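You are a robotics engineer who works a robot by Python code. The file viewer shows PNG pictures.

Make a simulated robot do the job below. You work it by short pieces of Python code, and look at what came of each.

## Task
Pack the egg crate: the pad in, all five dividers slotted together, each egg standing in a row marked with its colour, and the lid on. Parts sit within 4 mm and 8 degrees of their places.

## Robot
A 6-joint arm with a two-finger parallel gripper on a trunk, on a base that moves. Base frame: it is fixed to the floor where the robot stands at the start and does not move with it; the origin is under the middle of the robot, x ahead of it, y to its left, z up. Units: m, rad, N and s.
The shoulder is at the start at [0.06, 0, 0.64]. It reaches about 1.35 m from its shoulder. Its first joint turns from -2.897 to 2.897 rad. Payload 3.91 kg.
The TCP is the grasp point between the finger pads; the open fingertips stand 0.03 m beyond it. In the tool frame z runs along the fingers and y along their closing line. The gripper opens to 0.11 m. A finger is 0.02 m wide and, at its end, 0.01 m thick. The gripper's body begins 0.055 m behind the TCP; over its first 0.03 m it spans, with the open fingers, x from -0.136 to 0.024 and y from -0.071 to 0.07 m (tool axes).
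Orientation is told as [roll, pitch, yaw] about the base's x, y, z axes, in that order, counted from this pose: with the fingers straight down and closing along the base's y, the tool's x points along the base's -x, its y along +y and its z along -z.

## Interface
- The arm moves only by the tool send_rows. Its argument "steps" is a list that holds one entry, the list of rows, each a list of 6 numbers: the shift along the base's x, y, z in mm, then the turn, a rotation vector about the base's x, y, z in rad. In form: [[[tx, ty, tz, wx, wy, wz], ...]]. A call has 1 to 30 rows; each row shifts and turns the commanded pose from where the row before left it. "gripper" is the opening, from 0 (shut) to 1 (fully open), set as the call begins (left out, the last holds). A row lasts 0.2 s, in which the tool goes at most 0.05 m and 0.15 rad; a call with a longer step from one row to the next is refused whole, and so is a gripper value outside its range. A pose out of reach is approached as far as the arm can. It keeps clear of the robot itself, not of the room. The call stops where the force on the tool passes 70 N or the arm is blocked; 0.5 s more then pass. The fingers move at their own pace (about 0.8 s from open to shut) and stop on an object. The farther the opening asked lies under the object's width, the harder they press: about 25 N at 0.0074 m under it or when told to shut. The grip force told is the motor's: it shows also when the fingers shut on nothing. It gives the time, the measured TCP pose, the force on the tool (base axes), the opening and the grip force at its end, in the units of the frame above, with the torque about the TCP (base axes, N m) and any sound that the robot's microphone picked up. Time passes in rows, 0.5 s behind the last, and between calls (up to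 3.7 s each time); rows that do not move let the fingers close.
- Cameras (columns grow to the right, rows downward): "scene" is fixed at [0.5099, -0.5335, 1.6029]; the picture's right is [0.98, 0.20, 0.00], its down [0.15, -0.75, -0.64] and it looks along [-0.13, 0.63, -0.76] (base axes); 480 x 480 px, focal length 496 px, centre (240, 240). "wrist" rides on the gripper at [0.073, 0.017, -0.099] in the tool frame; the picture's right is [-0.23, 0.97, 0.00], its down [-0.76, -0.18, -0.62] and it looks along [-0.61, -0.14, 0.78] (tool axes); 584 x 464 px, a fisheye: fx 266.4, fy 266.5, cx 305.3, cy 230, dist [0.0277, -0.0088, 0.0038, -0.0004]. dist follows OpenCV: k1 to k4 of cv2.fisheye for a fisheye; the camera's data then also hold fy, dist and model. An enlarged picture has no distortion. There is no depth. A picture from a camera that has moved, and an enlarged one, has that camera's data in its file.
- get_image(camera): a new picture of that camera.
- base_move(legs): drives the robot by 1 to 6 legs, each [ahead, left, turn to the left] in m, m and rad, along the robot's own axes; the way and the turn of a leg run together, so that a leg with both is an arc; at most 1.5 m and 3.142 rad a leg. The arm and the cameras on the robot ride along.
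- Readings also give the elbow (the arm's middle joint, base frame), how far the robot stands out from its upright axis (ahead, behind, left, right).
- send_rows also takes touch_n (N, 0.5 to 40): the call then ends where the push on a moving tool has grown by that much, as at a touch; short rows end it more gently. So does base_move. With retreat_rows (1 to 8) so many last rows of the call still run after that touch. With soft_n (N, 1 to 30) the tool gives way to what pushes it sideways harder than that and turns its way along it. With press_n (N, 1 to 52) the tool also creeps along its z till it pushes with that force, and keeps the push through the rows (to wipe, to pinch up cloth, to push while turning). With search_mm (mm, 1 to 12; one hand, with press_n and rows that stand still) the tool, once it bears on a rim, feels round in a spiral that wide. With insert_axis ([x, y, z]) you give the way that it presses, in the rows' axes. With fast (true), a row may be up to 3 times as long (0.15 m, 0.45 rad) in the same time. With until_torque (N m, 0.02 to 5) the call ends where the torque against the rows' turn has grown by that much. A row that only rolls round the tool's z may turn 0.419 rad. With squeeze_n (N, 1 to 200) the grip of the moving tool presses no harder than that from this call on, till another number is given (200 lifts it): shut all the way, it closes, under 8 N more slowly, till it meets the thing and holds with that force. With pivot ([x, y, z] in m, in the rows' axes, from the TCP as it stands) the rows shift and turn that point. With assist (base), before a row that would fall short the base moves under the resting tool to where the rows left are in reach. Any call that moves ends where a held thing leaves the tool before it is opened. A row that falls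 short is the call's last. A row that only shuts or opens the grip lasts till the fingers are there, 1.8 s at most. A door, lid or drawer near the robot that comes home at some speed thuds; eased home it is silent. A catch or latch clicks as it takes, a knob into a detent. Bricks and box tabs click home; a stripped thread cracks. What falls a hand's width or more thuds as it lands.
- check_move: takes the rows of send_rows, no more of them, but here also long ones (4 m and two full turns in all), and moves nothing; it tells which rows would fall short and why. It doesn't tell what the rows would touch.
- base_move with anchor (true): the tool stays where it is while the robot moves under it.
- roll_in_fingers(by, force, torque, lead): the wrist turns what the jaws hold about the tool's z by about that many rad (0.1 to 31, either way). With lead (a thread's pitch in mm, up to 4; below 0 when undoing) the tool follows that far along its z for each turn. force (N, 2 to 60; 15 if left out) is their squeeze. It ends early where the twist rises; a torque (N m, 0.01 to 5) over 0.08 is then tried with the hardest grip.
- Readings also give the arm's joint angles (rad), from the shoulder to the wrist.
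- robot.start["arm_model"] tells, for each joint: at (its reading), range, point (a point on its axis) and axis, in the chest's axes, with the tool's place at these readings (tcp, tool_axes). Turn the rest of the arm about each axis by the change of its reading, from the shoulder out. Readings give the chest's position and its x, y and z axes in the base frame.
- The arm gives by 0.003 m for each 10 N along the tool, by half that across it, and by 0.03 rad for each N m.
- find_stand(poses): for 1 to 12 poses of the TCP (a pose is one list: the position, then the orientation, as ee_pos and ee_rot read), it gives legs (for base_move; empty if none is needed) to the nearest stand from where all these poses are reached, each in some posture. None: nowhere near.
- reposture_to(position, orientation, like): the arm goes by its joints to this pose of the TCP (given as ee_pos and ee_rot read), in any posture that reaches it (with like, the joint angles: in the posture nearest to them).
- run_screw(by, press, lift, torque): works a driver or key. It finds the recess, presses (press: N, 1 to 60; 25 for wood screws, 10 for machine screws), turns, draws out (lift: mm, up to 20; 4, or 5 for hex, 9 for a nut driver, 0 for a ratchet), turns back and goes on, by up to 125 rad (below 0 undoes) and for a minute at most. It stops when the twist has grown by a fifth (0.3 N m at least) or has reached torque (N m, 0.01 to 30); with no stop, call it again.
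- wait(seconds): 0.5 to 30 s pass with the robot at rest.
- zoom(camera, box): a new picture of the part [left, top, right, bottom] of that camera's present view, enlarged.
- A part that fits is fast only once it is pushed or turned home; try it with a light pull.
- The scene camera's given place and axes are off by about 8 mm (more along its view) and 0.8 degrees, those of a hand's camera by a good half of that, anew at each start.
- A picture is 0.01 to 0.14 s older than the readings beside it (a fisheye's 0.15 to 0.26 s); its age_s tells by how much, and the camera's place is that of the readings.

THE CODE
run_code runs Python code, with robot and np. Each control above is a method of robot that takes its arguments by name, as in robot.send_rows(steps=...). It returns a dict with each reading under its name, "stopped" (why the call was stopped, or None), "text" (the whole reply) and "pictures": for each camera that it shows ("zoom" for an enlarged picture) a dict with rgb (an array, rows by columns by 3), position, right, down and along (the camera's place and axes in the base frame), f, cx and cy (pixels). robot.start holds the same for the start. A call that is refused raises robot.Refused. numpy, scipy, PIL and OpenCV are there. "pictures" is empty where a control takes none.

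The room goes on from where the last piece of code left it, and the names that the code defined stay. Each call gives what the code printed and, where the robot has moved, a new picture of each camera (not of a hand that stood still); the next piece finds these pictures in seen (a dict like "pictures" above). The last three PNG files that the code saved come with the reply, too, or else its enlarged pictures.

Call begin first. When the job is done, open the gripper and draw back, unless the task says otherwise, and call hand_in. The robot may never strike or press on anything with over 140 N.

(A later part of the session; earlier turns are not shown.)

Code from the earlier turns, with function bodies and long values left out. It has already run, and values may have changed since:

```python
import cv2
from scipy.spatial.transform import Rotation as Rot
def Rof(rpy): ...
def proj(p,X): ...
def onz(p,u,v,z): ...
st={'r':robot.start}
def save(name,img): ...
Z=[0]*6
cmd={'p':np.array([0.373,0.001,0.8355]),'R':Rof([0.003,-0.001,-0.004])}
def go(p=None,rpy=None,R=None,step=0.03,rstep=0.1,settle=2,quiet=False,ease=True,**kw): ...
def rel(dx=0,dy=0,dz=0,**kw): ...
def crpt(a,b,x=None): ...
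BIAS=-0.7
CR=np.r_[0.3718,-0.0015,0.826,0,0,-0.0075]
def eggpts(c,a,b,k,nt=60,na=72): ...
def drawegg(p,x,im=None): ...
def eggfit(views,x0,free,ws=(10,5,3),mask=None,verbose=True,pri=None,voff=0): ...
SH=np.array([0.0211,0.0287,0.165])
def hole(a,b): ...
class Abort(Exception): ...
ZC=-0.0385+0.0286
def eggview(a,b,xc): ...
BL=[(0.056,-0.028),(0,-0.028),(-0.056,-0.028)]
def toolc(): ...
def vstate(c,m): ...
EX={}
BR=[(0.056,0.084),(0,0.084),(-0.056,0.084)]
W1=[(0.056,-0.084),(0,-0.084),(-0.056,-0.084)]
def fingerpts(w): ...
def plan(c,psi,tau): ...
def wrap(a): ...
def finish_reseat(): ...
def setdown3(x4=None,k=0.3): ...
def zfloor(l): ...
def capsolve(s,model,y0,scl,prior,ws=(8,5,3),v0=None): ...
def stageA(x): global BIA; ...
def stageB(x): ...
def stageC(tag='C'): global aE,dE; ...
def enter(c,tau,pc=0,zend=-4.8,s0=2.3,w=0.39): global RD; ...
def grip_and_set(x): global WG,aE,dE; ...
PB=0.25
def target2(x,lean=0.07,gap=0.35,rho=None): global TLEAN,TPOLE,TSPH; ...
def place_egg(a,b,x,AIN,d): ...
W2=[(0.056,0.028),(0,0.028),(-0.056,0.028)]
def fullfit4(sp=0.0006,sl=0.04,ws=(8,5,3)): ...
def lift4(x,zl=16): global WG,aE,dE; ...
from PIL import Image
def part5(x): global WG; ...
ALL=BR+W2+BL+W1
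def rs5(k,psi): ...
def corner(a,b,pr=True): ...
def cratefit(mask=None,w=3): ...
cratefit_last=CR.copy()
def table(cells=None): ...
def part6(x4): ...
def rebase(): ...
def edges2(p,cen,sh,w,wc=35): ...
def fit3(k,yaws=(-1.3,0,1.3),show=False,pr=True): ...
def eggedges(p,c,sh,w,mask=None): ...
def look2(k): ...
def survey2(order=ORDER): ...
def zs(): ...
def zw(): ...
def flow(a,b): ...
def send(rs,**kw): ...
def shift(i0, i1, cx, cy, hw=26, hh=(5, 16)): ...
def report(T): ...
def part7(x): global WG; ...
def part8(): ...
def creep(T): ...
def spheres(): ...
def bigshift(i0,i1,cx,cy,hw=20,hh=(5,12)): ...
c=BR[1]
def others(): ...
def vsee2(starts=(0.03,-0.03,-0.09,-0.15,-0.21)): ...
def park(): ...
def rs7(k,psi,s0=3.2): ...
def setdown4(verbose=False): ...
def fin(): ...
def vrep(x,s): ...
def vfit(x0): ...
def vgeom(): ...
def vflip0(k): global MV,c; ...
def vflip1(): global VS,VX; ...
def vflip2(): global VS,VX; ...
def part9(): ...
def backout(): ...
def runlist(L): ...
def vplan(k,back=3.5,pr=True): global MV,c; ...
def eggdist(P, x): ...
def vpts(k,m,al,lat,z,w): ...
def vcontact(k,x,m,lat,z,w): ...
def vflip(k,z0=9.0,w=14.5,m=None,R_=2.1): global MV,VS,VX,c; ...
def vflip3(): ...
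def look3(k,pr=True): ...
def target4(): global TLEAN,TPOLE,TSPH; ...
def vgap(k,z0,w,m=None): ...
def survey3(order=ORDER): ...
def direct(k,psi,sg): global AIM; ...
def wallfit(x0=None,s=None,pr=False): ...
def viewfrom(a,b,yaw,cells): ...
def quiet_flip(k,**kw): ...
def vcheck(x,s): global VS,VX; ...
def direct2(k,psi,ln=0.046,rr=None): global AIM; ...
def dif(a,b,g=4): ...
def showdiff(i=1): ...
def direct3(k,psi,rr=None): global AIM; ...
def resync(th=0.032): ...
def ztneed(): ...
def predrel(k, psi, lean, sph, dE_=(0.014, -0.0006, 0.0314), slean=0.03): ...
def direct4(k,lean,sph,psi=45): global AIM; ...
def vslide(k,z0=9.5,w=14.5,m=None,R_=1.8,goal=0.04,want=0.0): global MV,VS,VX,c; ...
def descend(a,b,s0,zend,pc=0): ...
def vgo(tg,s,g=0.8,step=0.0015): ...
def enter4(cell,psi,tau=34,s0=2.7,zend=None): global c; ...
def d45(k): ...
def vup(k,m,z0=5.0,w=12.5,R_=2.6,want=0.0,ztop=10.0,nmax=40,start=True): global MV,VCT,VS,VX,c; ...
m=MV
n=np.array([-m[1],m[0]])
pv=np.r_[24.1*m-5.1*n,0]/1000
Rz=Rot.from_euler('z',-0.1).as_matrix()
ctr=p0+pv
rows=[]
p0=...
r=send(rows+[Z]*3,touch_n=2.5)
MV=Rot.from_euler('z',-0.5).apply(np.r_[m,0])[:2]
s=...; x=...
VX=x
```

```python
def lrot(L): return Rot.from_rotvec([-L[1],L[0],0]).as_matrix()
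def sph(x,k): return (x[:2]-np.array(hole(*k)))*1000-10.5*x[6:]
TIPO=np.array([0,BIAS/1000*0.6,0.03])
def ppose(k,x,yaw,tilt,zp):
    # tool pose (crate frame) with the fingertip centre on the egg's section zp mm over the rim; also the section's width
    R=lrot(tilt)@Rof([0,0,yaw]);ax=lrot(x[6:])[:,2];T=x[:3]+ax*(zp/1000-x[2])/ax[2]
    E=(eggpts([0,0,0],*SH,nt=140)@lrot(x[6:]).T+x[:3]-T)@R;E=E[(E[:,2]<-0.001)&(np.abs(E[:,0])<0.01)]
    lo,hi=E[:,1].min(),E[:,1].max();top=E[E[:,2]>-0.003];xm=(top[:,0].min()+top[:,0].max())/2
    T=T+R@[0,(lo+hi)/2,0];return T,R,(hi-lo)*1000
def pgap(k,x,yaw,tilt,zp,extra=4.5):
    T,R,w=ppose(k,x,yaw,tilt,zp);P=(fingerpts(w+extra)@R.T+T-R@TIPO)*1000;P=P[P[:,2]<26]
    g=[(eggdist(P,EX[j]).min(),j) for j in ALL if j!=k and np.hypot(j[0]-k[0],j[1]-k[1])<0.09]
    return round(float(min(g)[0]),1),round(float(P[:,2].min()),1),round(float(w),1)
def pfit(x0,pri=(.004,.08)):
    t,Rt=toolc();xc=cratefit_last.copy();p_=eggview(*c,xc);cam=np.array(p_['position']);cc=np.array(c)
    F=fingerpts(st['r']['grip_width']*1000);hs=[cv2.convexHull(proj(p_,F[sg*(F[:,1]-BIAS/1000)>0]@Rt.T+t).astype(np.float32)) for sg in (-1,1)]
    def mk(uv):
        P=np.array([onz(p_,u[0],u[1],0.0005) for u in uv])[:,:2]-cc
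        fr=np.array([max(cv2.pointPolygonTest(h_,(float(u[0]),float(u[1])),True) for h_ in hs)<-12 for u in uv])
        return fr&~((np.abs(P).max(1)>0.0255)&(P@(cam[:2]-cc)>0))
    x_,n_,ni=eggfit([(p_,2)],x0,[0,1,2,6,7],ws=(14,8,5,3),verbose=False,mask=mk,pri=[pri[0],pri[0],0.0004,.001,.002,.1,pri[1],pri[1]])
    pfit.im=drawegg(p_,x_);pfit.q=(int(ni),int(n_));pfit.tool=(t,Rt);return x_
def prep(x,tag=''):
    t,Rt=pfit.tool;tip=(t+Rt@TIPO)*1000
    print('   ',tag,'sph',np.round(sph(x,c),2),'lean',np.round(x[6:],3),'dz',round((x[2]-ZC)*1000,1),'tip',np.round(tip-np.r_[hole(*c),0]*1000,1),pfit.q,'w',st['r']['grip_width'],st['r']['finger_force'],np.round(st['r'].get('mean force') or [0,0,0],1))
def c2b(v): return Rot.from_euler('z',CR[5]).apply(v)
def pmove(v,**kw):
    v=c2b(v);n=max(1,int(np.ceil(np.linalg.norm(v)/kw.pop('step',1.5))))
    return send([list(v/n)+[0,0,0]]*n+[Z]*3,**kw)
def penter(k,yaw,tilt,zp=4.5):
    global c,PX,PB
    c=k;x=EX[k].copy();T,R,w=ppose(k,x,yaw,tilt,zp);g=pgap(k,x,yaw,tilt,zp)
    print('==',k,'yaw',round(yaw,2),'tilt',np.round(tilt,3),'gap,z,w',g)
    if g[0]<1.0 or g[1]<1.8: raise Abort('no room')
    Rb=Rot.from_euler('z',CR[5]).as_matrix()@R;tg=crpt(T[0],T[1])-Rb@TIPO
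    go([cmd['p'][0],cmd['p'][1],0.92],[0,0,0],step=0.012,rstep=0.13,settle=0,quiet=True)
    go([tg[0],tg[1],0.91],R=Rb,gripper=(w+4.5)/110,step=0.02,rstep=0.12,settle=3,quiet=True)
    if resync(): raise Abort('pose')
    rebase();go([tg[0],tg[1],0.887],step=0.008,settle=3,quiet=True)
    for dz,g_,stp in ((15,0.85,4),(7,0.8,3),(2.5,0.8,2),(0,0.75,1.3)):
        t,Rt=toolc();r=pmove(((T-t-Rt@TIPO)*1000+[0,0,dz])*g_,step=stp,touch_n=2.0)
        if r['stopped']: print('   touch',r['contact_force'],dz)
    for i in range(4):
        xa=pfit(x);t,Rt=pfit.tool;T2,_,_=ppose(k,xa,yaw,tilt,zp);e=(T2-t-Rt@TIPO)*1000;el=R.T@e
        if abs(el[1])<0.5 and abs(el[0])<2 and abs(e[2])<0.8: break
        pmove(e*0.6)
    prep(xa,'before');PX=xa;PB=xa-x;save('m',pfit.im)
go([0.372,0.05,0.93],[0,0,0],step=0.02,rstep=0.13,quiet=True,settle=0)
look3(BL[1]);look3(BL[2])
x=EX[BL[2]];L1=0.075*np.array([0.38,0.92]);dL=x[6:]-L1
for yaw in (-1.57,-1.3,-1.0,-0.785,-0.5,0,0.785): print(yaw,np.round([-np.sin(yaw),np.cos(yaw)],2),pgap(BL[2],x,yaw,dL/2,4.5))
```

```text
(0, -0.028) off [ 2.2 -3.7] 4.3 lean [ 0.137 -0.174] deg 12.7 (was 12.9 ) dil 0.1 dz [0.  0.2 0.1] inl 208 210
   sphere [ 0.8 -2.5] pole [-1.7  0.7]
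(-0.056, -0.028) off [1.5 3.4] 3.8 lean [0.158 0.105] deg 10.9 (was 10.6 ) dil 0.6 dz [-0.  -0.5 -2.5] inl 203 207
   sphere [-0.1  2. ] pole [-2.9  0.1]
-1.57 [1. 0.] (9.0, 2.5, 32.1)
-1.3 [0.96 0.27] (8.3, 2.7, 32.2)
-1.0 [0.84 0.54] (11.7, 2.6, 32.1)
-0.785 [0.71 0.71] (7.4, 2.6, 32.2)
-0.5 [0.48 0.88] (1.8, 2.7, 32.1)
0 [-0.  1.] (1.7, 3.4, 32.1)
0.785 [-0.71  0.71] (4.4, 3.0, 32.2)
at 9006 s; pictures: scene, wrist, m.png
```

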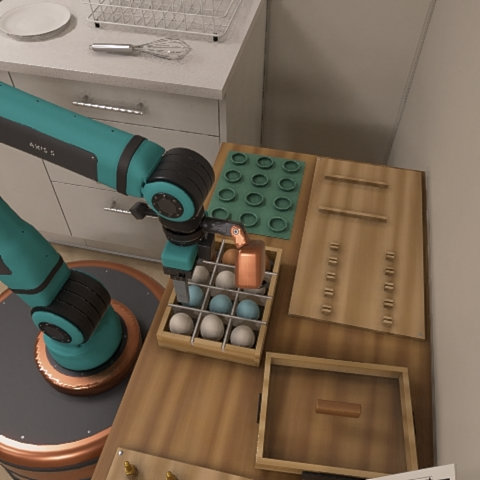

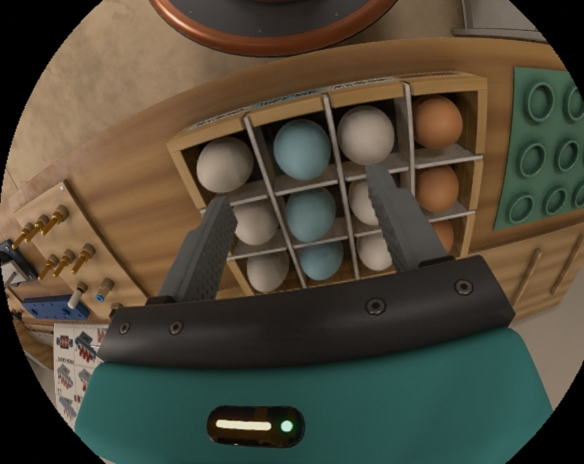

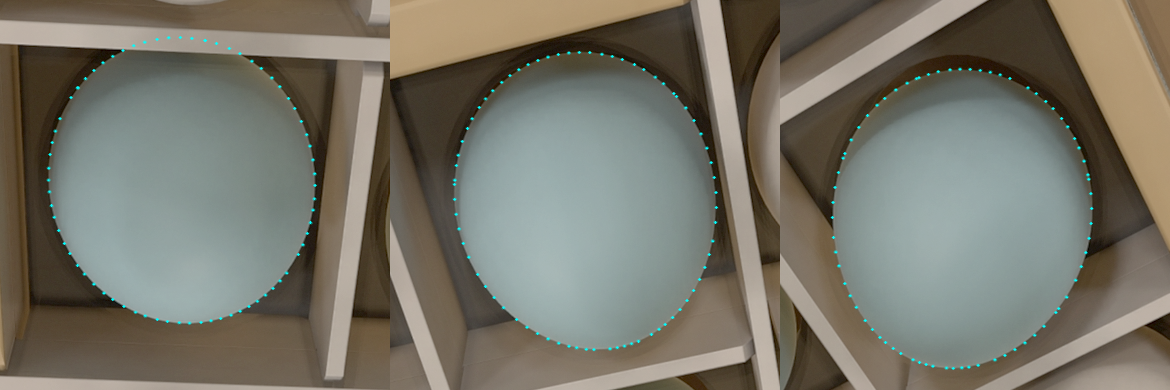

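```python
try:
    penter(BL[2],-1.3,dL/2,4.3);im0=pfit.im
    send([Z]*6,gripper=0.0,squeeze_n=3.0)
    x=pfit(PX);prep(x,'pinched');save('m',np.hstack([im0,pfit.im]))
except Abort as e_: print('ABORT',e_)
```

```text
== (-0.056, -0.028) yaw -1.3 tilt [0.065 0.018] gap,z,w (8.1, 2.5, 32.5)
    before sph [-0.22  2.59] lean [0.149 0.087] dz 0.4 tip [3.  5.1 4.6] (38, 38) w 0.0378 0.0 [-0.2 -0.  -0.2]
    pinched sph [-0.32  2.4 ] lean [0.149 0.122] dz 0.6 tip [3.1 4.7 5.6] (30, 30) w 0.0293 3.0 [0.4 0.2 1.6]
at 9020 s; pictures: scene, wrist, m.png
```

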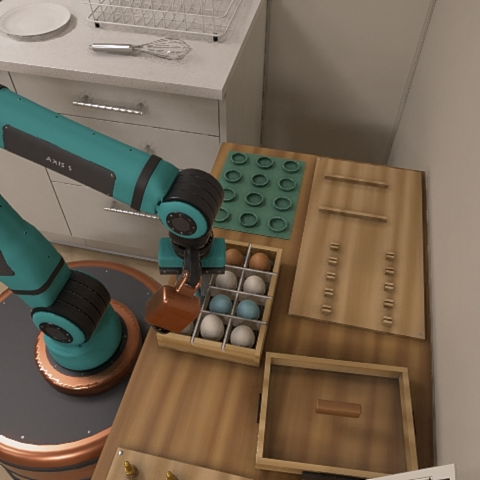

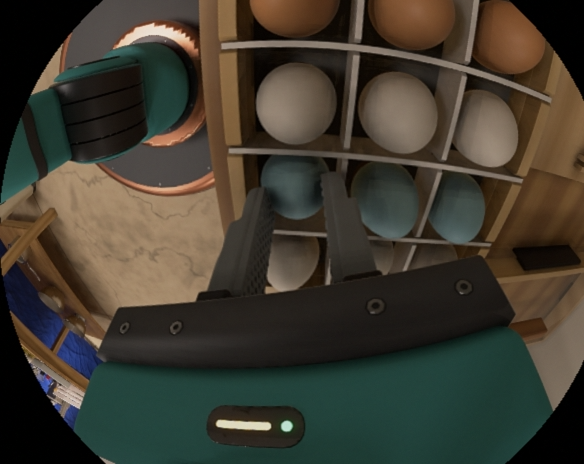

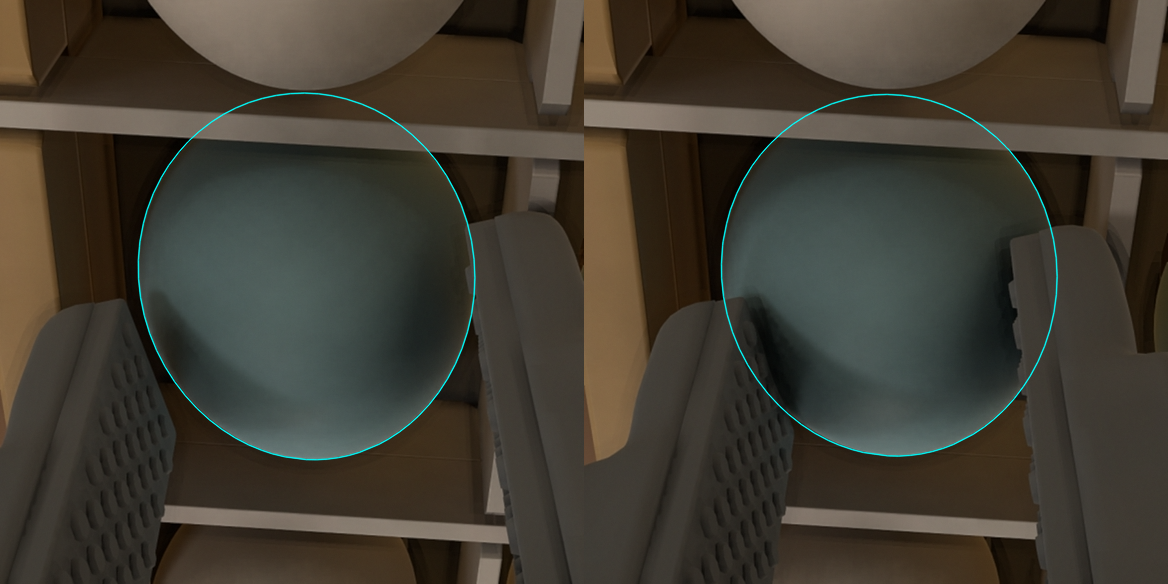

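```python
def prigid(x,dl,ds,dz=0.0,n=3):
    # turn the hand by lean change dl about the egg's sphere centre, shift by ds (mm)
    t,Rt=pfit.tool;sc=x[:3]-0.0105*lrot(x[6:])[:,2];lv=Rt.T@(sc-t)
    Rz=Rot.from_euler('z',CR[5]).as_matrix();Rd=Rz@lrot(dl)@Rz.T;Rn=Rd@cmd['R'];piv=cmd['p']+cmd['R']@lv
    dp=(piv-Rn@lv-cmd['p'])*1000+c2b(np.r_[ds,dz]);dw=Rot.from_matrix(Rd).as_rotvec()
    return send([list(dp/n)+list(dw/n)]*n+[Z]*3)
def ppred(x,t0):
    t,Rt=toolc();Rd=Rt@t0[1].T;y=x.copy();ce=t+Rd@(x[:3]-t0[0]);ax=Rd@lrot(x[6:])[:,2]
    y[:2]=ce[:2];y[6:]=ax[:2];return y,ce[2]-x[2]
x=PXP=x;t0=pfit.tool
prigid(x,-dL/2,[0.5,-0.6],dz=0.4)
xp,dz_=ppred(x,t0);x=pfit(xp);prep(xp,'rigid');print(dz_);prep(x,'seen');save('m',pfit.im)
```

```text
rigid sph [-0.65  1.27] lean [0.085 0.106] dz 0.6 tip [1.2 3.2 6.1] (33, 33) w 0.0289 2.4 [0.1 0.5 3. ]
0.0003236844201926787
    seen sph [-1.1   1.75] lean [0.107 0.087] dz 0.9 tip [1.2 3.2 6.1] (33, 33) w 0.0289 2.4 [0.1 0.5 3. ]
at 9021 s; pictures: scene, wrist, m.png
```

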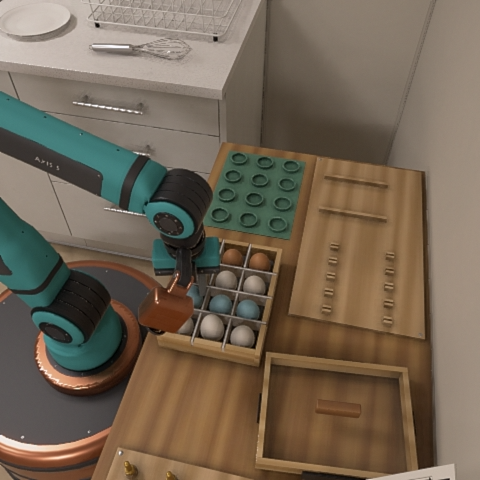

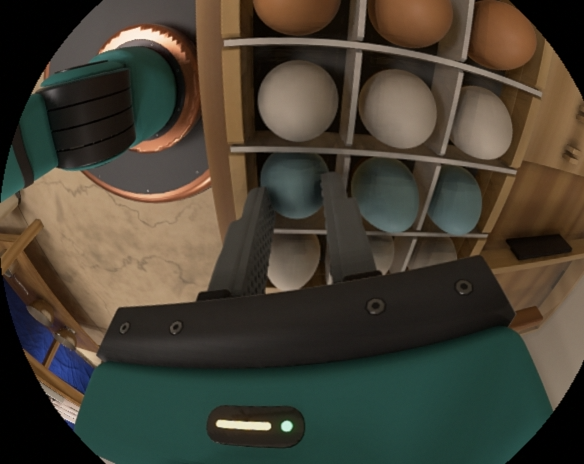

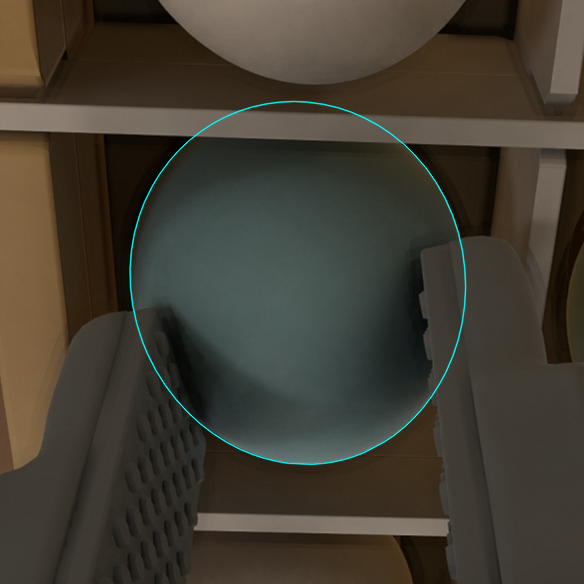

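```python
t0=pfit.tool;x0_=x.copy()
send([[0,0,1.6,0,0,0]])  if False else None
def pshot(x,dl,ds,lift=2.8):
    t,Rt=pfit.tool;sc=x[:3]-0.0105*lrot(x[6:])[:,2];lv=Rt.T@(sc-t)
    Rz=Rot.from_euler('z',CR[5]).as_matrix();Rd=Rz@lrot(dl)@Rz.T;Rn=Rd@cmd['R'];piv=cmd['p']+cmd['R']@lv
    dp=(piv-Rn@lv-cmd['p'])*1000+c2b(np.r_[ds,0]);dw=Rot.from_matrix(Rd).as_rotvec()
    rows=[[0,0,lift*0.8,0,0,0]]+[list(dp/2+[0,0,lift*0.1])+list(dw/2)]*2+[Z]*4
    return send(rows)
pshot(x,np.array([-0.03,0.07])-x[6:],np.array([-0.7,1.4])-sph(x,c))
xp,dz_=ppred(x,t0);x=pfit(xp);prep(xp,'rigid');print(dz_);prep(x,'seen');save('m',pfit.im)
```

```text
rigid sph [-1.38  1.27] lean [-0.031  0.068] dz 0.9 tip [-2.6  2.2 10.2] (34, 34) w 0.0249 4.5 [-0.4 -0.1  2.9]
0.004043456132841657
    seen sph [-2.17  1.34] lean [0.013 0.079] dz 1.3 tip [-2.6  2.2 10.2] (34, 34) w 0.0249 4.5 [-0.4 -0.1  2.9]
at 9023 s; pictures: scene, wrist, m.png
```

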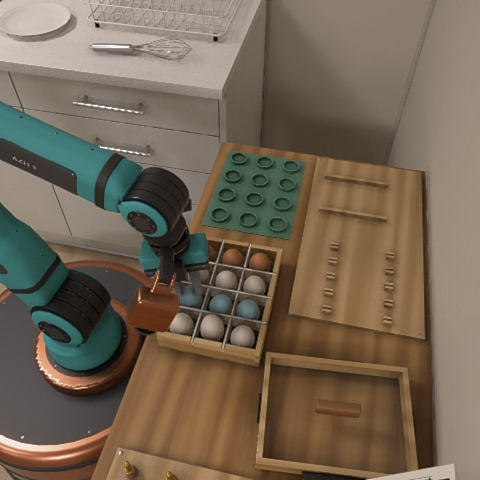

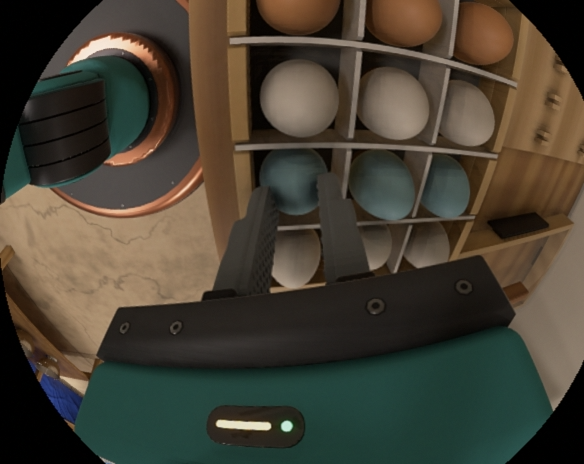

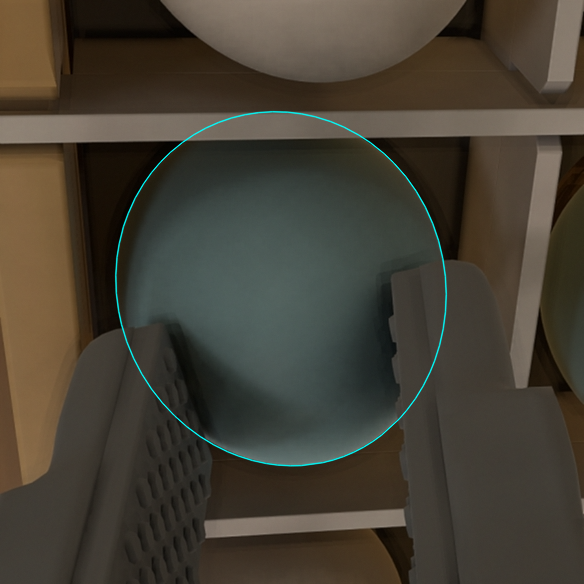

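```python
send([Z]*3,gripper=0.34);rel(dz=25,step=0.006,quiet=True,settle=0)
go([cmd['p'][0],cmd['p'][1],0.92],step=0.012,quiet=True,settle=0)
go([crpt(*c)[0],crpt(*c)[1],0.92],[0,0,0],step=0.012,rstep=0.13,quiet=True,settle=2);rebase()
EX[c]=x.copy();EX[c][2]=ZC;look2(c);print(sph(EX[c],c));park();showdiff()
go([0.372,0.05,0.93],[0,0,0],step=0.02,rstep=0.13,quiet=True,settle=1)
print(plan(BL[2],np.radians(-45),np.radians(34)), predrel(BL[2],-45,(-0.03,0.05),(-0.7,1.55)))
```

```text
(-0.056, -0.028) off [1.5 3.5] 3.8 lean [0.133 0.15 ] deg 11.5 (was 11.3 ) dil 0.4 dz [ 0.  -1.7] inl 144 144
[0.1099 1.6079]
   creep px [0.1, 0.0, 0.0, 0.0, -0.0, -0.0, -0.0, 0.0, 0.7, 0.1, 0.1, 0.1] median 0.0 crate [0. 0.]
(array([4.9, 1.1]), array([0.2 , 0.01]), array([0. , 7.4]), (-0.056, 0.028), 'every row is in reach') (np.float64(6.0), np.float64(8.2), np.float64(10.5), (-0.056, -0.084))
at 9044 s; pictures: scene, wrist, m.png
```

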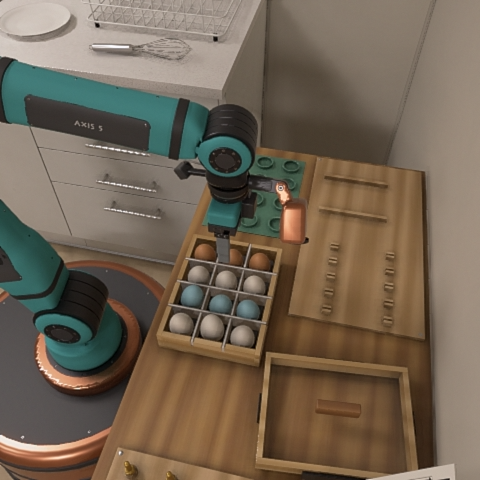

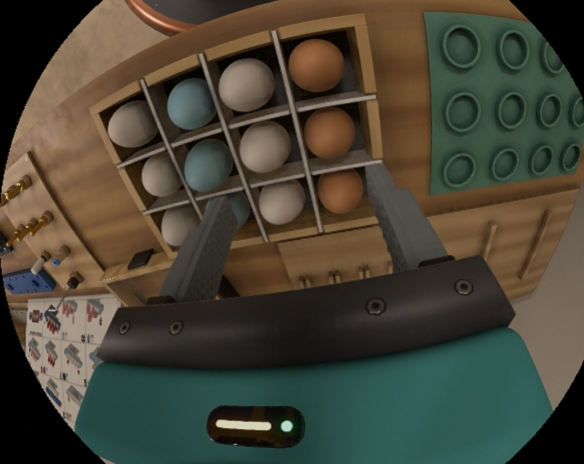

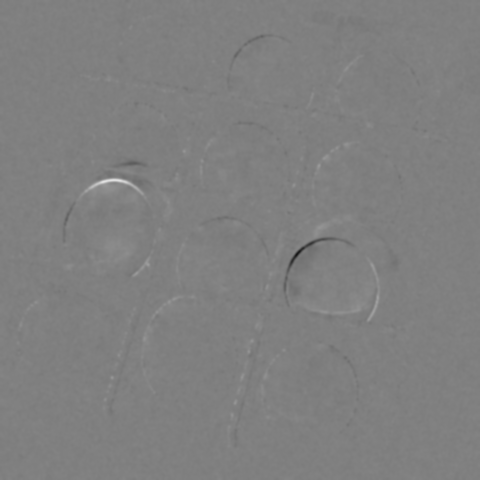

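```python
print(plan(BL[2],np.radians(-135),np.radians(34)),predrel(BL[2],-135,(0.035,0.05),(0.95,1.5)))
direct4(BL[2],(0.035,0.05),(0.95,1.5),psi=-135)
```

```text
(array([-1.1,  4.9]), array([-0.01,  0.2 ]), array([0. , 9.1]), (-0.056, 0.028), 'every row is in reach') (np.float64(5.2), np.float64(8.1), np.float64(10.3), (-0.056, -0.084))
== (-0.056, -0.028) -135
section [-1.1  4.9] lean [-0.01  0.2 ]
   corner p,s,z [ 0.2  1.4 32.1] crate [ 0.3694 -0.003   0.8263 -0.0015]
   A bias p,z [0.05 0.31] (25, 31)
   in [[-0.3, 3.5, 0.6], [-0.2, 3.3, -2.5], [-1.2, 3.6, -5.2], [-0.5, 4.0, -5.3], [0.2, 3.6, -6.1]] 0.0387
   B sphere [-0.19  1.16] was [-1.06  1.21] lean [0.029 0.189] was [-0.012  0.2  ] (20, 31)
   w 0.0379 0.0379 5.5 [0.33, 0.1, -0.84]
   full: shift p,s,z [0.3  0.26 0.28] lean change p,s [-0.028  0.052] inl 56 66
   full: shift p,s,z [-0.02 -0.08 -0.1 ] lean change p,s [-0.002 -0.005] inl 64 70
   zt 5.0 gap 9.6 tries 11 off xy [-0.03 -0.3 ] z 4.8 lean [0.03  0.049]
(-0.056, -0.028) off [1.3 3.5] 3.8 lean [0.008 0.124] deg 7.1 (was 6.8 ) dil 1.0 dz [-0.5 -2.6] inl 142 144
   sphere [1.3 1.9] pole [ 1.1 -0.3]
   creep px [0.1, 0.0, 0.0, 0.0, 0.0, 0.0, -0.0, 0.0, 0.7, 0.1, 0.0, 0.1] median 0.0 crate [0. 0.]
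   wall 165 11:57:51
at 9102 s; pictures: scene, wrist, m.png
```

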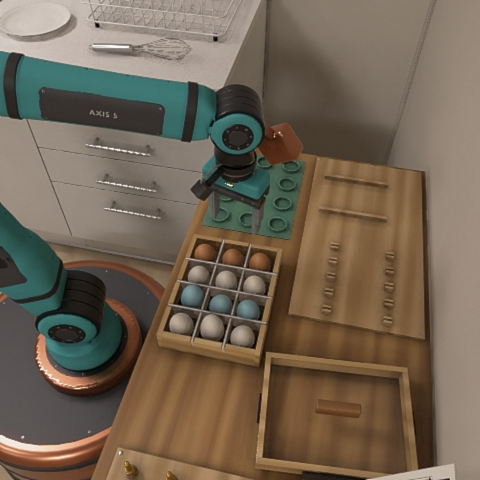

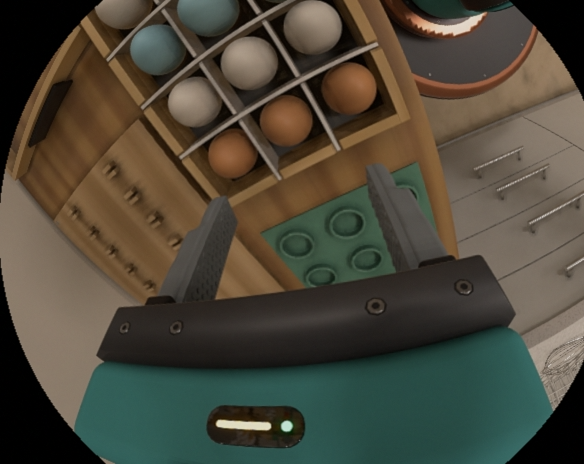

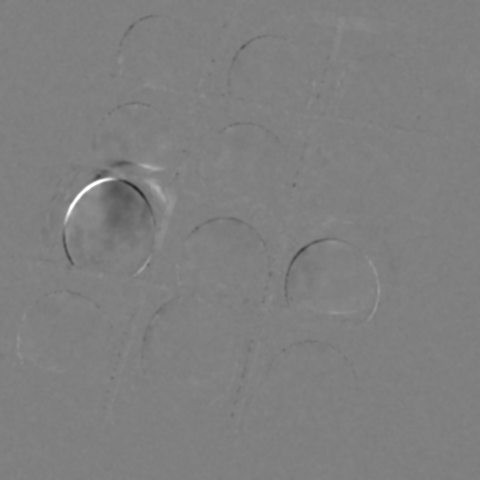

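```python
look2(BL[1]); print(plan(BL[1],np.radians(135),np.radians(34)),predrel(BL[1],135,(0.035,-0.052),(0.9,-2.35)))
direct4(BL[1],(0.035,-0.05),(0.9,-2.35),psi=135) and (look2(W1[1]),) and direct4(W1[1],(-0.034,0.048),(-0.75,1.5),psi=-45); showdiff(2)
```

```text
(0, -0.028) off [ 1.9 -3.9] 4.4 lean [ 0.13  -0.185] deg 13.0 (was 13.3 ) dil -0.0 dz [0.6 0.5] inl 133 140
(array([1.6, 5.2]), array([0.04, 0.22]), array([0. , 6.4]), (0, 0.028), 'every row is in reach') (np.float64(5.9), np.float64(0.9), np.float64(2.7), (0, 0.028))
== (0, -0.028) 135
section [1.6 5.2] lean [0.04 0.22]
   corner p,s,z [ 7.4  3.9 32.3] crate [ 0.3715 -0.0032  0.8248 -0.0031]
   A bias p,z [-0.32 -0.2 ] (22, 29)
   in [[0.3, 3.8, 0.6], [-0.0, 4.0, -2.3], [0.1, 3.8, -4.7], [-0.1, 3.1, -5.0, 'S', [0.6, -0.2, 0.9]], [-0.6, 3.5, -5.2], [0.7, 3.7, -5.9, 'S', [-0.1, -0.1, 1.1]]] 0.0401
   B sphere [1.17 2.34] was [1.39 2.21] lean [0.033 0.23 ] was [0.039 0.223] (26, 31)
   w 0.0388 0.0388 3.2 [0.17, -0.08, -0.3]
   full: shift p,s,z [-0.03  0.02  0.35] lean change p,s [0.009 0.045] inl 69 72
   full: shift p,s,z [ 0.   -0.02  0.01] lean change p,s [-0.002 -0.004] inl 68 70
   zt 5.5 gap 1.5 tries 13 off xy [ 0.4  -0.24] z 5.7 lean [ 0.033 -0.043]
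(0, -0.028) off [ 1.3 -3.9] 4.1 lean [ 0.015 -0.108] deg 6.3 (was 6.6 ) dil 0.1 dz [0.9 0.8] inl 134 138
   sphere [ 1.1 -3.3] pole [ 0.9 -1.3]
   creep px [0.1, 0.1, 0.1, 0.0, 0.0, -0.0, 0.0, 1.0, 0.1, 0.1, 0.1, 0.0] median 0.1 crate [0.  0.1]
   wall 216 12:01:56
(0, -0.084) off [-2.1  4.1] 4.6 lean [-0.121  0.202] deg 13.5 (was 13.4 ) dil 1.1 dz [-0.9 -1.7] inl 137 143
== (0, -0.084) -45
section [2.1 5.9] lean [0.06 0.23]
   corner p,s,z [-0.   3.4 31. ] crate [ 0.3696 -0.0038  0.8262 -0.0035]
   A bias p,z [-0.16  1.03] (27, 27)
   in [[1.0, 3.8, 1.6], [0.4, 3.7, -2.0], [0.2, 2.4, -3.4], [0.3, 2.6, -3.6], [0.2, 3.7, -4.4], [-0.1, 4.6, -6.3, 'S', [-0.8, -0.6, 0.3]]] 0.0392
   B sphere [-0.18  1.33] was [0.3 1.7] lean [0.035 0.196] was [0.057 0.228] (9, 30)
   w 0.038 0.038 5.6 [0.04, -0.17, -0.82]
   full: shift p,s,z [-0.39  0.5  -0.05] lean change p,s [0.039 0.036] inl 53 64
   full: shift p,s,z [-0.02 -0.04 -0.03] lean change p,s [0.004 0.002] inl 53 70
   zt 5.5 gap 8.6 tries 3 off xy [-0.03 -0.01] z 6.1 lean [-0.036  0.05 ]
(0, -0.084) off [-2.1  2.6] 3.3 lean [-0.092  0.049] deg 6.0 (was 5.7 ) dil 0.5 dz [ 0.4 -0.4] inl 139 144
   sphere [-1.3  1.6] pole [0.4 0.7]
   creep px [0.1, 0.0, 0.0, -0.0, -0.0, -0.0, -0.0, 0.0, 0.0, 0.1, -4.1, 0.1] median 0.0 crate [0. 0.]
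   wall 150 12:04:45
at 9234 s; pictures: scene, wrist, m.png
```

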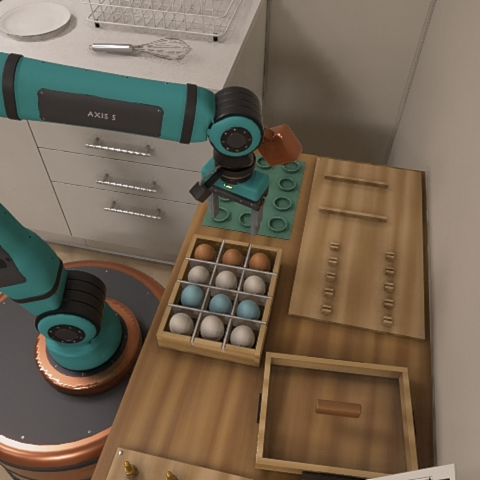

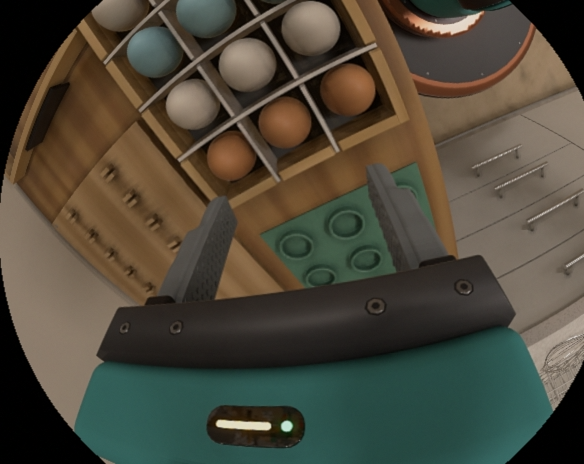

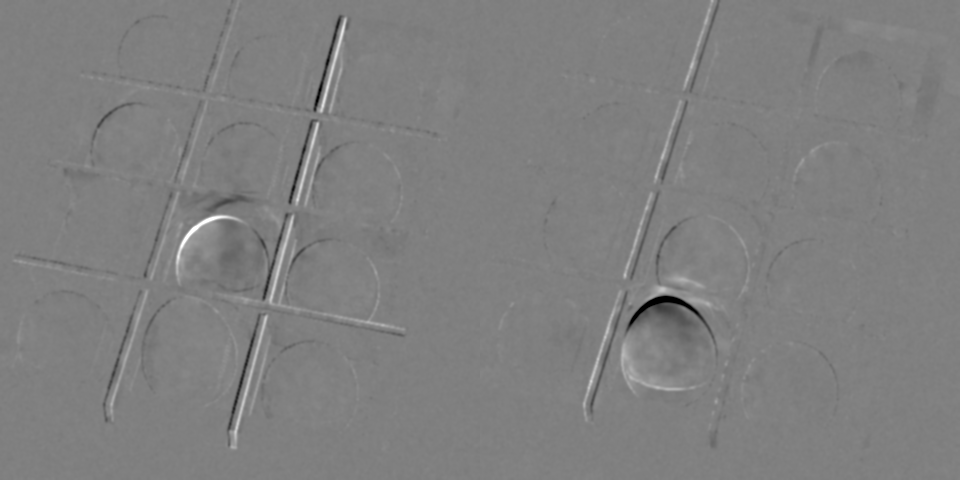

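```python
go([0.372,0.05,0.93],[0,0,0],step=0.02,rstep=0.13,quiet=True,settle=0)
for k in (BR[1],BR[2],W2[0],W2[2]):
    look2(k);print('    ',np.round(sph(EX[k],k),1),plan(k,np.radians(45),np.radians(34)))
```

```text
(0, 0.084) off [-1.1 -4.2] 4.3 lean [-0.045 -0.203] deg 11.9 (was 11.9 ) dil 0.6 dz [-0.4 -0.5] inl 131 142
     [-0.1 -2.6] (array([-3.2,  5. ]), array([-0.11,  0.18]), array([0. , 6.4]), (0.056, 0.084), 'every row is in reach')
(-0.056, 0.084) off [-2.6 -3.8] 4.6 lean [-0.116 -0.146] deg 10.7 (was 10.7 ) dil 0.6 dz [-0.  -1.1] inl 125 139
     [-0.9 -2.6] (array([-1.8,  5.5]), array([-0.02,  0.19]), array([-1.2,  6.7]), (0, 0.084), 'every row is in reach')
(0.056, 0.028) off [-1.6 -3.6] 3.9 lean [-0.083 -0.19 ] deg 11.9 (was 11.9 ) dil 0.9 dz [-0.8 -0.8] inl 131 143
     [-0.5 -2.4] (array([-1.4,  5.1]), array([-0.08,  0.19]), array([0. , 5.6]), (0.056, 0.084), 'every row is in reach')
(-0.056, 0.028) off [ 0.2 -4.5] 4.5 lean [ 0.064 -0.129] deg 8.3 (was 8.6 ) dil 0.2 dz [ 0.3 -0.4] inl 132 138
     [-0.2 -3.5] (array([-4.4,  2.9]), array([-0.14,  0.05]), array([0. , 4.4]), (-0.056, 0.084), 'every row is in reach')
at 9269 s; pictures: scene, wrist, 12158_zoom.png, 12162_zoom.png, 12165_zoom.png
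```

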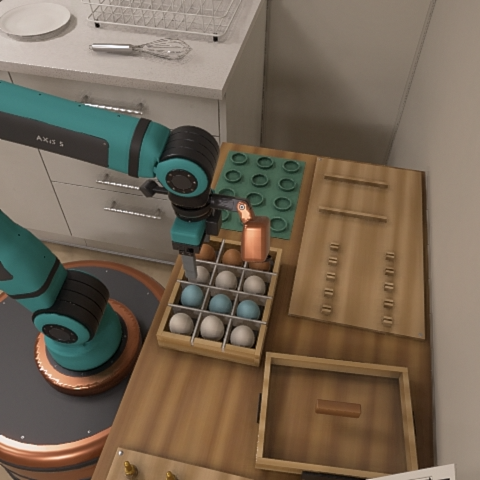

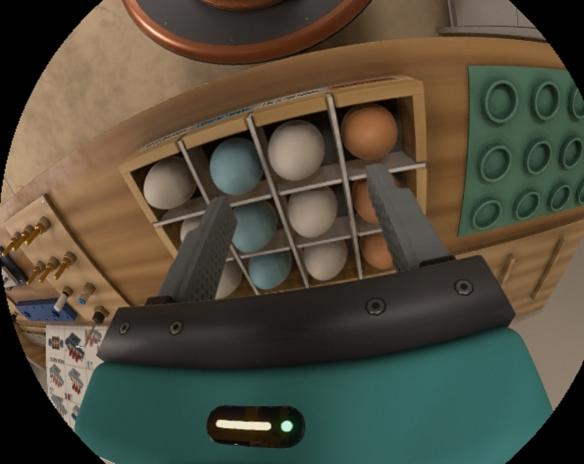

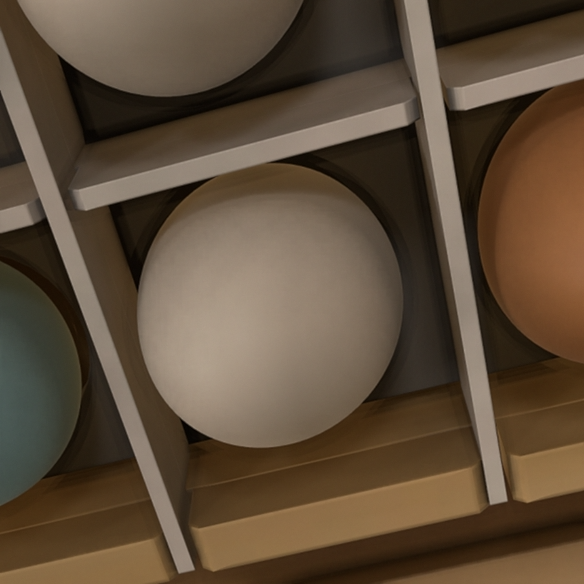

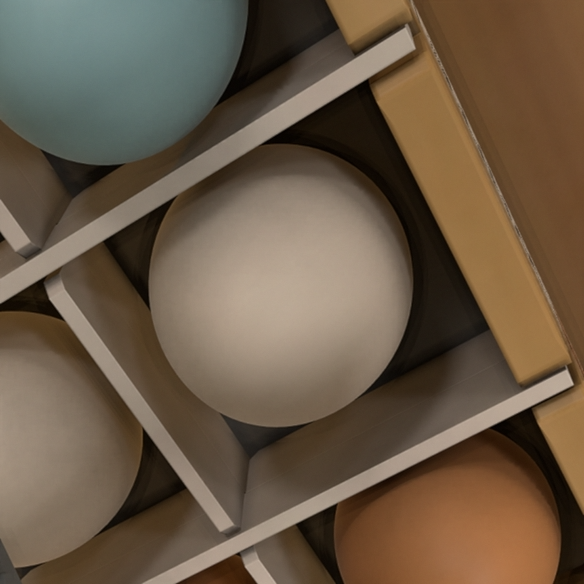

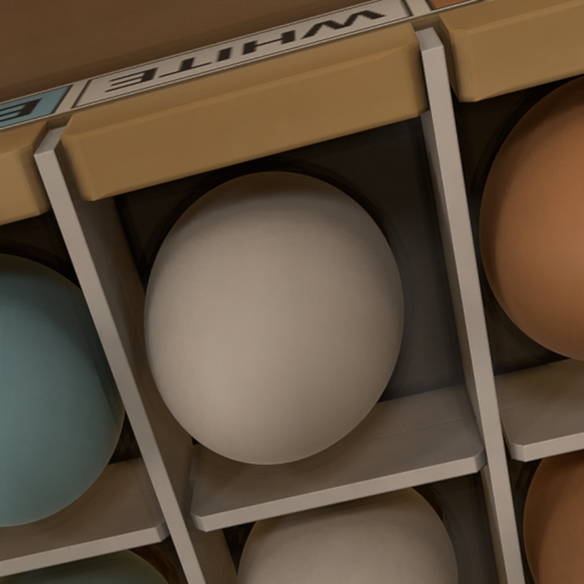

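```python
HC={k:np.array([0.15,-0.5]) for k in ALL};PL={k:(2.5 if (k in BL or k==W2[2]) else 2.25) for k in ALL}
HC[W2[2]]=np.array([0.25,-0.9]);HC[BL[2]]=np.array([0.15,-0.65])
for k in (BR[0],W2[0]): HC[k]=np.array([0.1,-0.25]);PL[k]=2.1
def corners(k,pr=True):
    x=EX[k];P=sph(x,k)-18*x[6:];out=[]
    for a in np.arange(22.5,360,45):
        u=np.array([np.cos(np.radians(a)),np.sin(np.radians(a))]);V_=HC[k]+u*PL[k]/np.cos(np.pi/8);d=V_-P
        dev=(np.degrees(np.arctan2(d[1],d[0]))-a+180)%360-180
        if abs(dev)<28: out.append((a,round(float(np.degrees(np.linalg.norm(d)/18)),1),round(float(dev)),np.round(d/np.linalg.norm(d),2).tolist()))
    if pr: print('    P',np.round(P,1),'corners (angle, lean, deviation, dir):',[(float(o[0]),)+o[1:] for o in out])
    return out
for k in (BR[1],BR[2],W2[0]):
    look3(k);corners(k)
print(vgap(BR[1],9,14.5,m=(0.45,0.89)),vgap(BR[2],9,14.5,m=(0.85,0.53)),vgap(W2[0],9,14.5,m=(0.27,0.96)))
Image.new('RGB',(8,8)).save('m.png')
```

```text
(0, 0.084) off [-1.1 -4.2] 4.4 lean [-0.034 -0.207] deg 12.0 (was 11.9 ) dil 0.3 dz [-0.5 -0.1 -0.2] inl 191 210
   sphere [-0.2 -2.6] pole [0.4 1.1]
    P [0.4 1.1] corners (angle, lean, deviation, dir): [(67.5, 3.0, -26, [0.75, 0.66]), (202.5, 11.3, 23, [-0.7, -0.72]), (247.5, 12.8, 6, [-0.29, -0.96]), (292.5, 12.5, -12, [0.18, -0.98])]
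(-0.056, 0.084) off [-2.8 -4.2] 5.0 lean [-0.126 -0.163] deg 11.8 (was 11.7 ) dil 0.0 dz [-0.1  0.1  0.2] inl 197 210
   sphere [-1.  -2.8] pole [1.3 0.2]
    P [1.3 0.2] corners (angle, lean, deviation, dir): [(22.5, 3.7, -9, [0.97, 0.24]), (157.5, 10.8, 18, [-1.0, 0.08]), (202.5, 11.9, 3, [-0.9, -0.43]), (247.5, 11.4, -13, [-0.58, -0.82]), (292.5, 9.3, -26, [-0.07, -1.0])]
(0.056, 0.028) off [-1.7 -3.7] 4.1 lean [-0.074 -0.198] deg 12.1 (was 12.2 ) dil 0.1 dz [-0.2  0.1  0.1] inl 200 214
   sphere [-0.7 -2.4] pole [0.6 1.2]
    P [0.6 1.2] corners (angle, lean, deviation, dir): [(67.5, 2.4, -6, [0.48, 0.88]), (202.5, 11.1, 19, [-0.75, -0.66]), (247.5, 12.1, 1, [-0.36, -0.93]), (292.5, 11.4, -17, [0.1, -1.0])]
(-27.7, 1.4) (-27.3, 15.4) (-28.1, 3.5)
at 9313 s; pictures: scene, wrist, m.png
```

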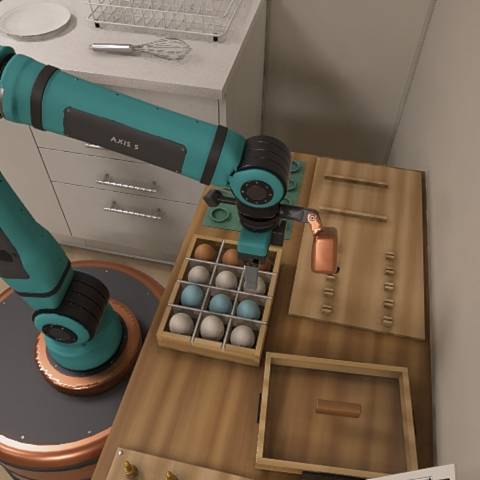

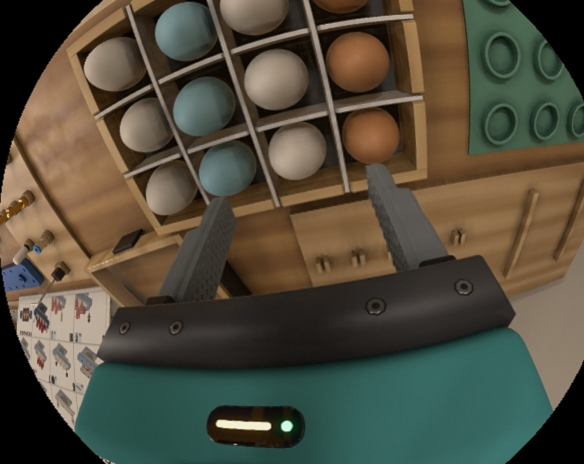

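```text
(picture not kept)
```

```python
print(vgap(BR[1],9,14,m=(0.55,0.84)))
quiet_flip(BR[2],m=(0.86,0.51),R_=2.4) and quiet_flip(BR[1],w=14,m=(0.55,0.84),R_=2.4); showdiff(2); corners(BR[2]); corners(BR[1])
```

```text
(-27.6, 2.1)
ABORT lost
== (-0.056, 0.084) m [0.86 0.51] pole 1.2 -4.1 contact -27.2 gap 15.8
   V [-29.7  -4.4  10.7] sphere [-1.8 -1.9] lean [-0.181 -0.1  ] pole [ 1.4 -0.1] (68, 72) [-0.1  0.1  0.2]
   V [-28.7  -4.    9.2] sphere [-1.9 -1.9] lean [-0.184 -0.098] pole [ 1.4 -0.1] (68, 72) [-0.1  0.  -0.2]
   V [-26.7  -4.1  10. ] sphere [-1.9 -1.9] lean [-0.183 -0.1  ] pole [ 1.4 -0.1] (65, 72) [-0.  -0.1 -0.2]
   V [-23.5  -3.5   9.5] sphere [-0.6 -1.8] lean [-0.106 -0.096] pole [ 1.3 -0.1] (68, 72) [-0.2 -0.   0.1]
   V [-22.1  -2.3  10. ] sphere [-0.1 -1.3] lean [-0.081 -0.069] pole [ 1.4 -0.1] (67, 72) [0.  0.  0.1]
   V [-21.3  -3.    9.7] sphere [ 0.3 -1.6] lean [-0.055 -0.085] pole [ 1.3 -0.1] (64, 67) [ 0.2 -0.5  0.4]
   V [-21.5  -2.    9.8] sphere [ 0.3 -1.4] lean [-0.055 -0.072] pole [ 1.3 -0.1] (65, 67) [-0.2 -0.1 -0.4]
   V [-21.5  -2.    9.8] sphere [ 0.4 -1.5] lean [-0.054 -0.075] pole [ 1.3 -0.1] (65, 68) [0.2 0.  0. ]
   V [-21.5  -2.    9.8] sphere [ 1.1 -2.4] lean [-0.022 -0.119] pole [ 1.5 -0.2] (61, 62) [0.2 0.2 0. ]
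   !! lost (61, 62) [ 0.041 -0.114]

    P [1.3 0.2] corners (angle, lean, deviation, dir): [(22.5, 3.7, -9, [0.97, 0.24]), (157.5, 10.8, 18, [-1.0, 0.08]), (202.5, 11.9, 3, [-0.9, -0.43]), (247.5, 11.4, -13, [-0.58, -0.82]), (292.5, 9.3, -26, [-0.07, -1.0])]
    P [0.4 1.1] corners (angle, lean, deviation, dir): [(67.5, 3.0, -26, [0.75, 0.66]), (202.5, 11.3, 23, [-0.7, -0.72]), (247.5, 12.8, 6, [-0.29, -0.96]), (292.5, 12.5, -12, [0.18, -0.98])]
at 9335 s; pictures: scene, wrist, m.png
```

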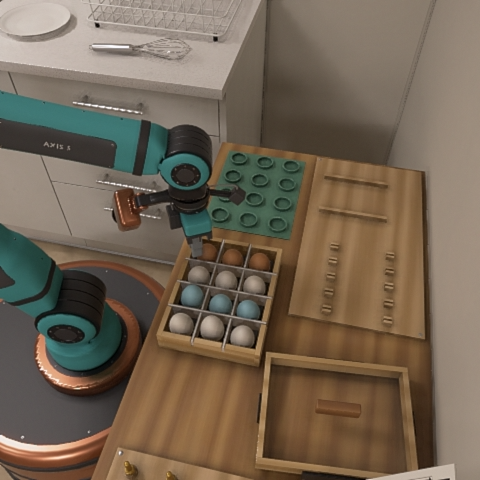

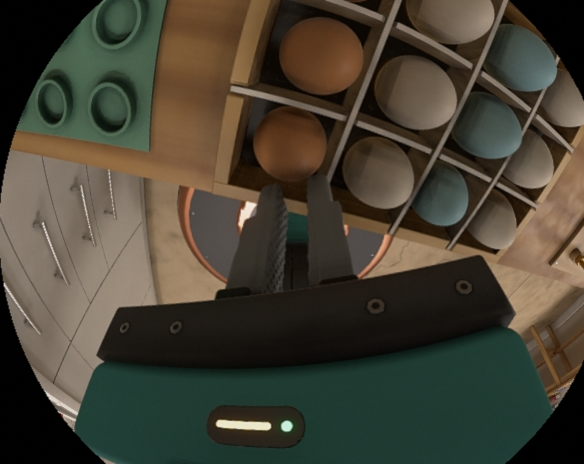

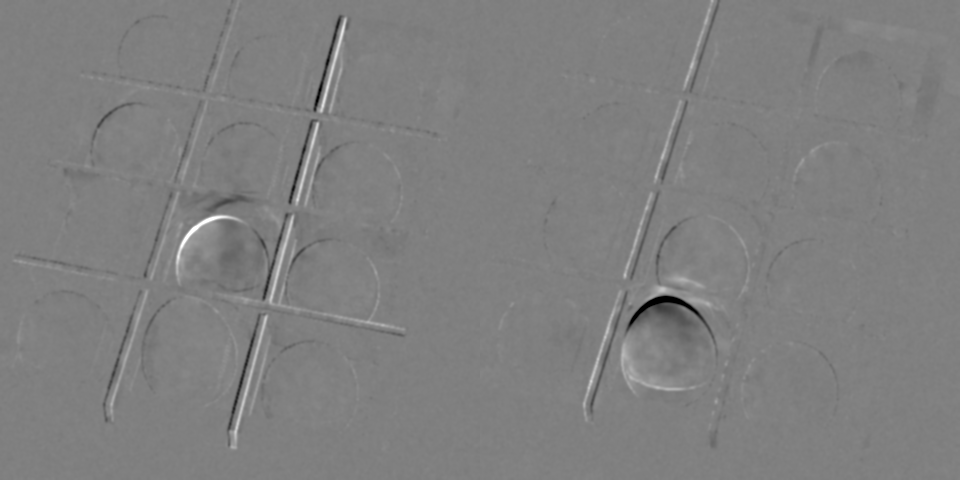

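```python
vflip3();corners(BR[2]);showdiff()
go([0.372,0.05,0.93],[0,0,0],step=0.02,rstep=0.13,quiet=True,settle=1)
print(plan(BR[2],np.radians(45),np.radians(34)),plan(BR[2],np.radians(135),np.radians(34)))
```

```text
(-0.056, 0.084) off [-2.  -4.2] 4.7 lean [-0.102 -0.172] deg 11.5 (was 11.7 ) dil 0.8 dz [-0.1 -1.4] inl 132 141
   sphere [-0.4 -2.8] pole [1.4 0.3]
   creep px [0.1, 0.0, -0.6, 0.0, 0.0, -0.0, -0.0, 0.0, 0.0, 0.1, 0.1, 0.1] median 0.0 crate [0. 0.]
    P [1.4 0.3] corners (angle, lean, deviation, dir): [(22.5, 3.1, -16, [0.99, 0.11]), (157.5, 11.2, 21, [-1.0, 0.03]), (202.5, 12.6, 4, [-0.89, -0.45]), (247.5, 12.1, -13, [-0.58, -0.81])]
(array([-2.7,  5.4]), array([-0.05,  0.19]), array([-1.2,  6.8]), (0, 0.084), 'every row is in reach') (array([5.4, 2.7]), array([0.19, 0.05]), array([-1.2, 14.9]), (0, 0.084), 'every row is in reach')
at 9359 s; pictures: scene, wrist, m.png
```

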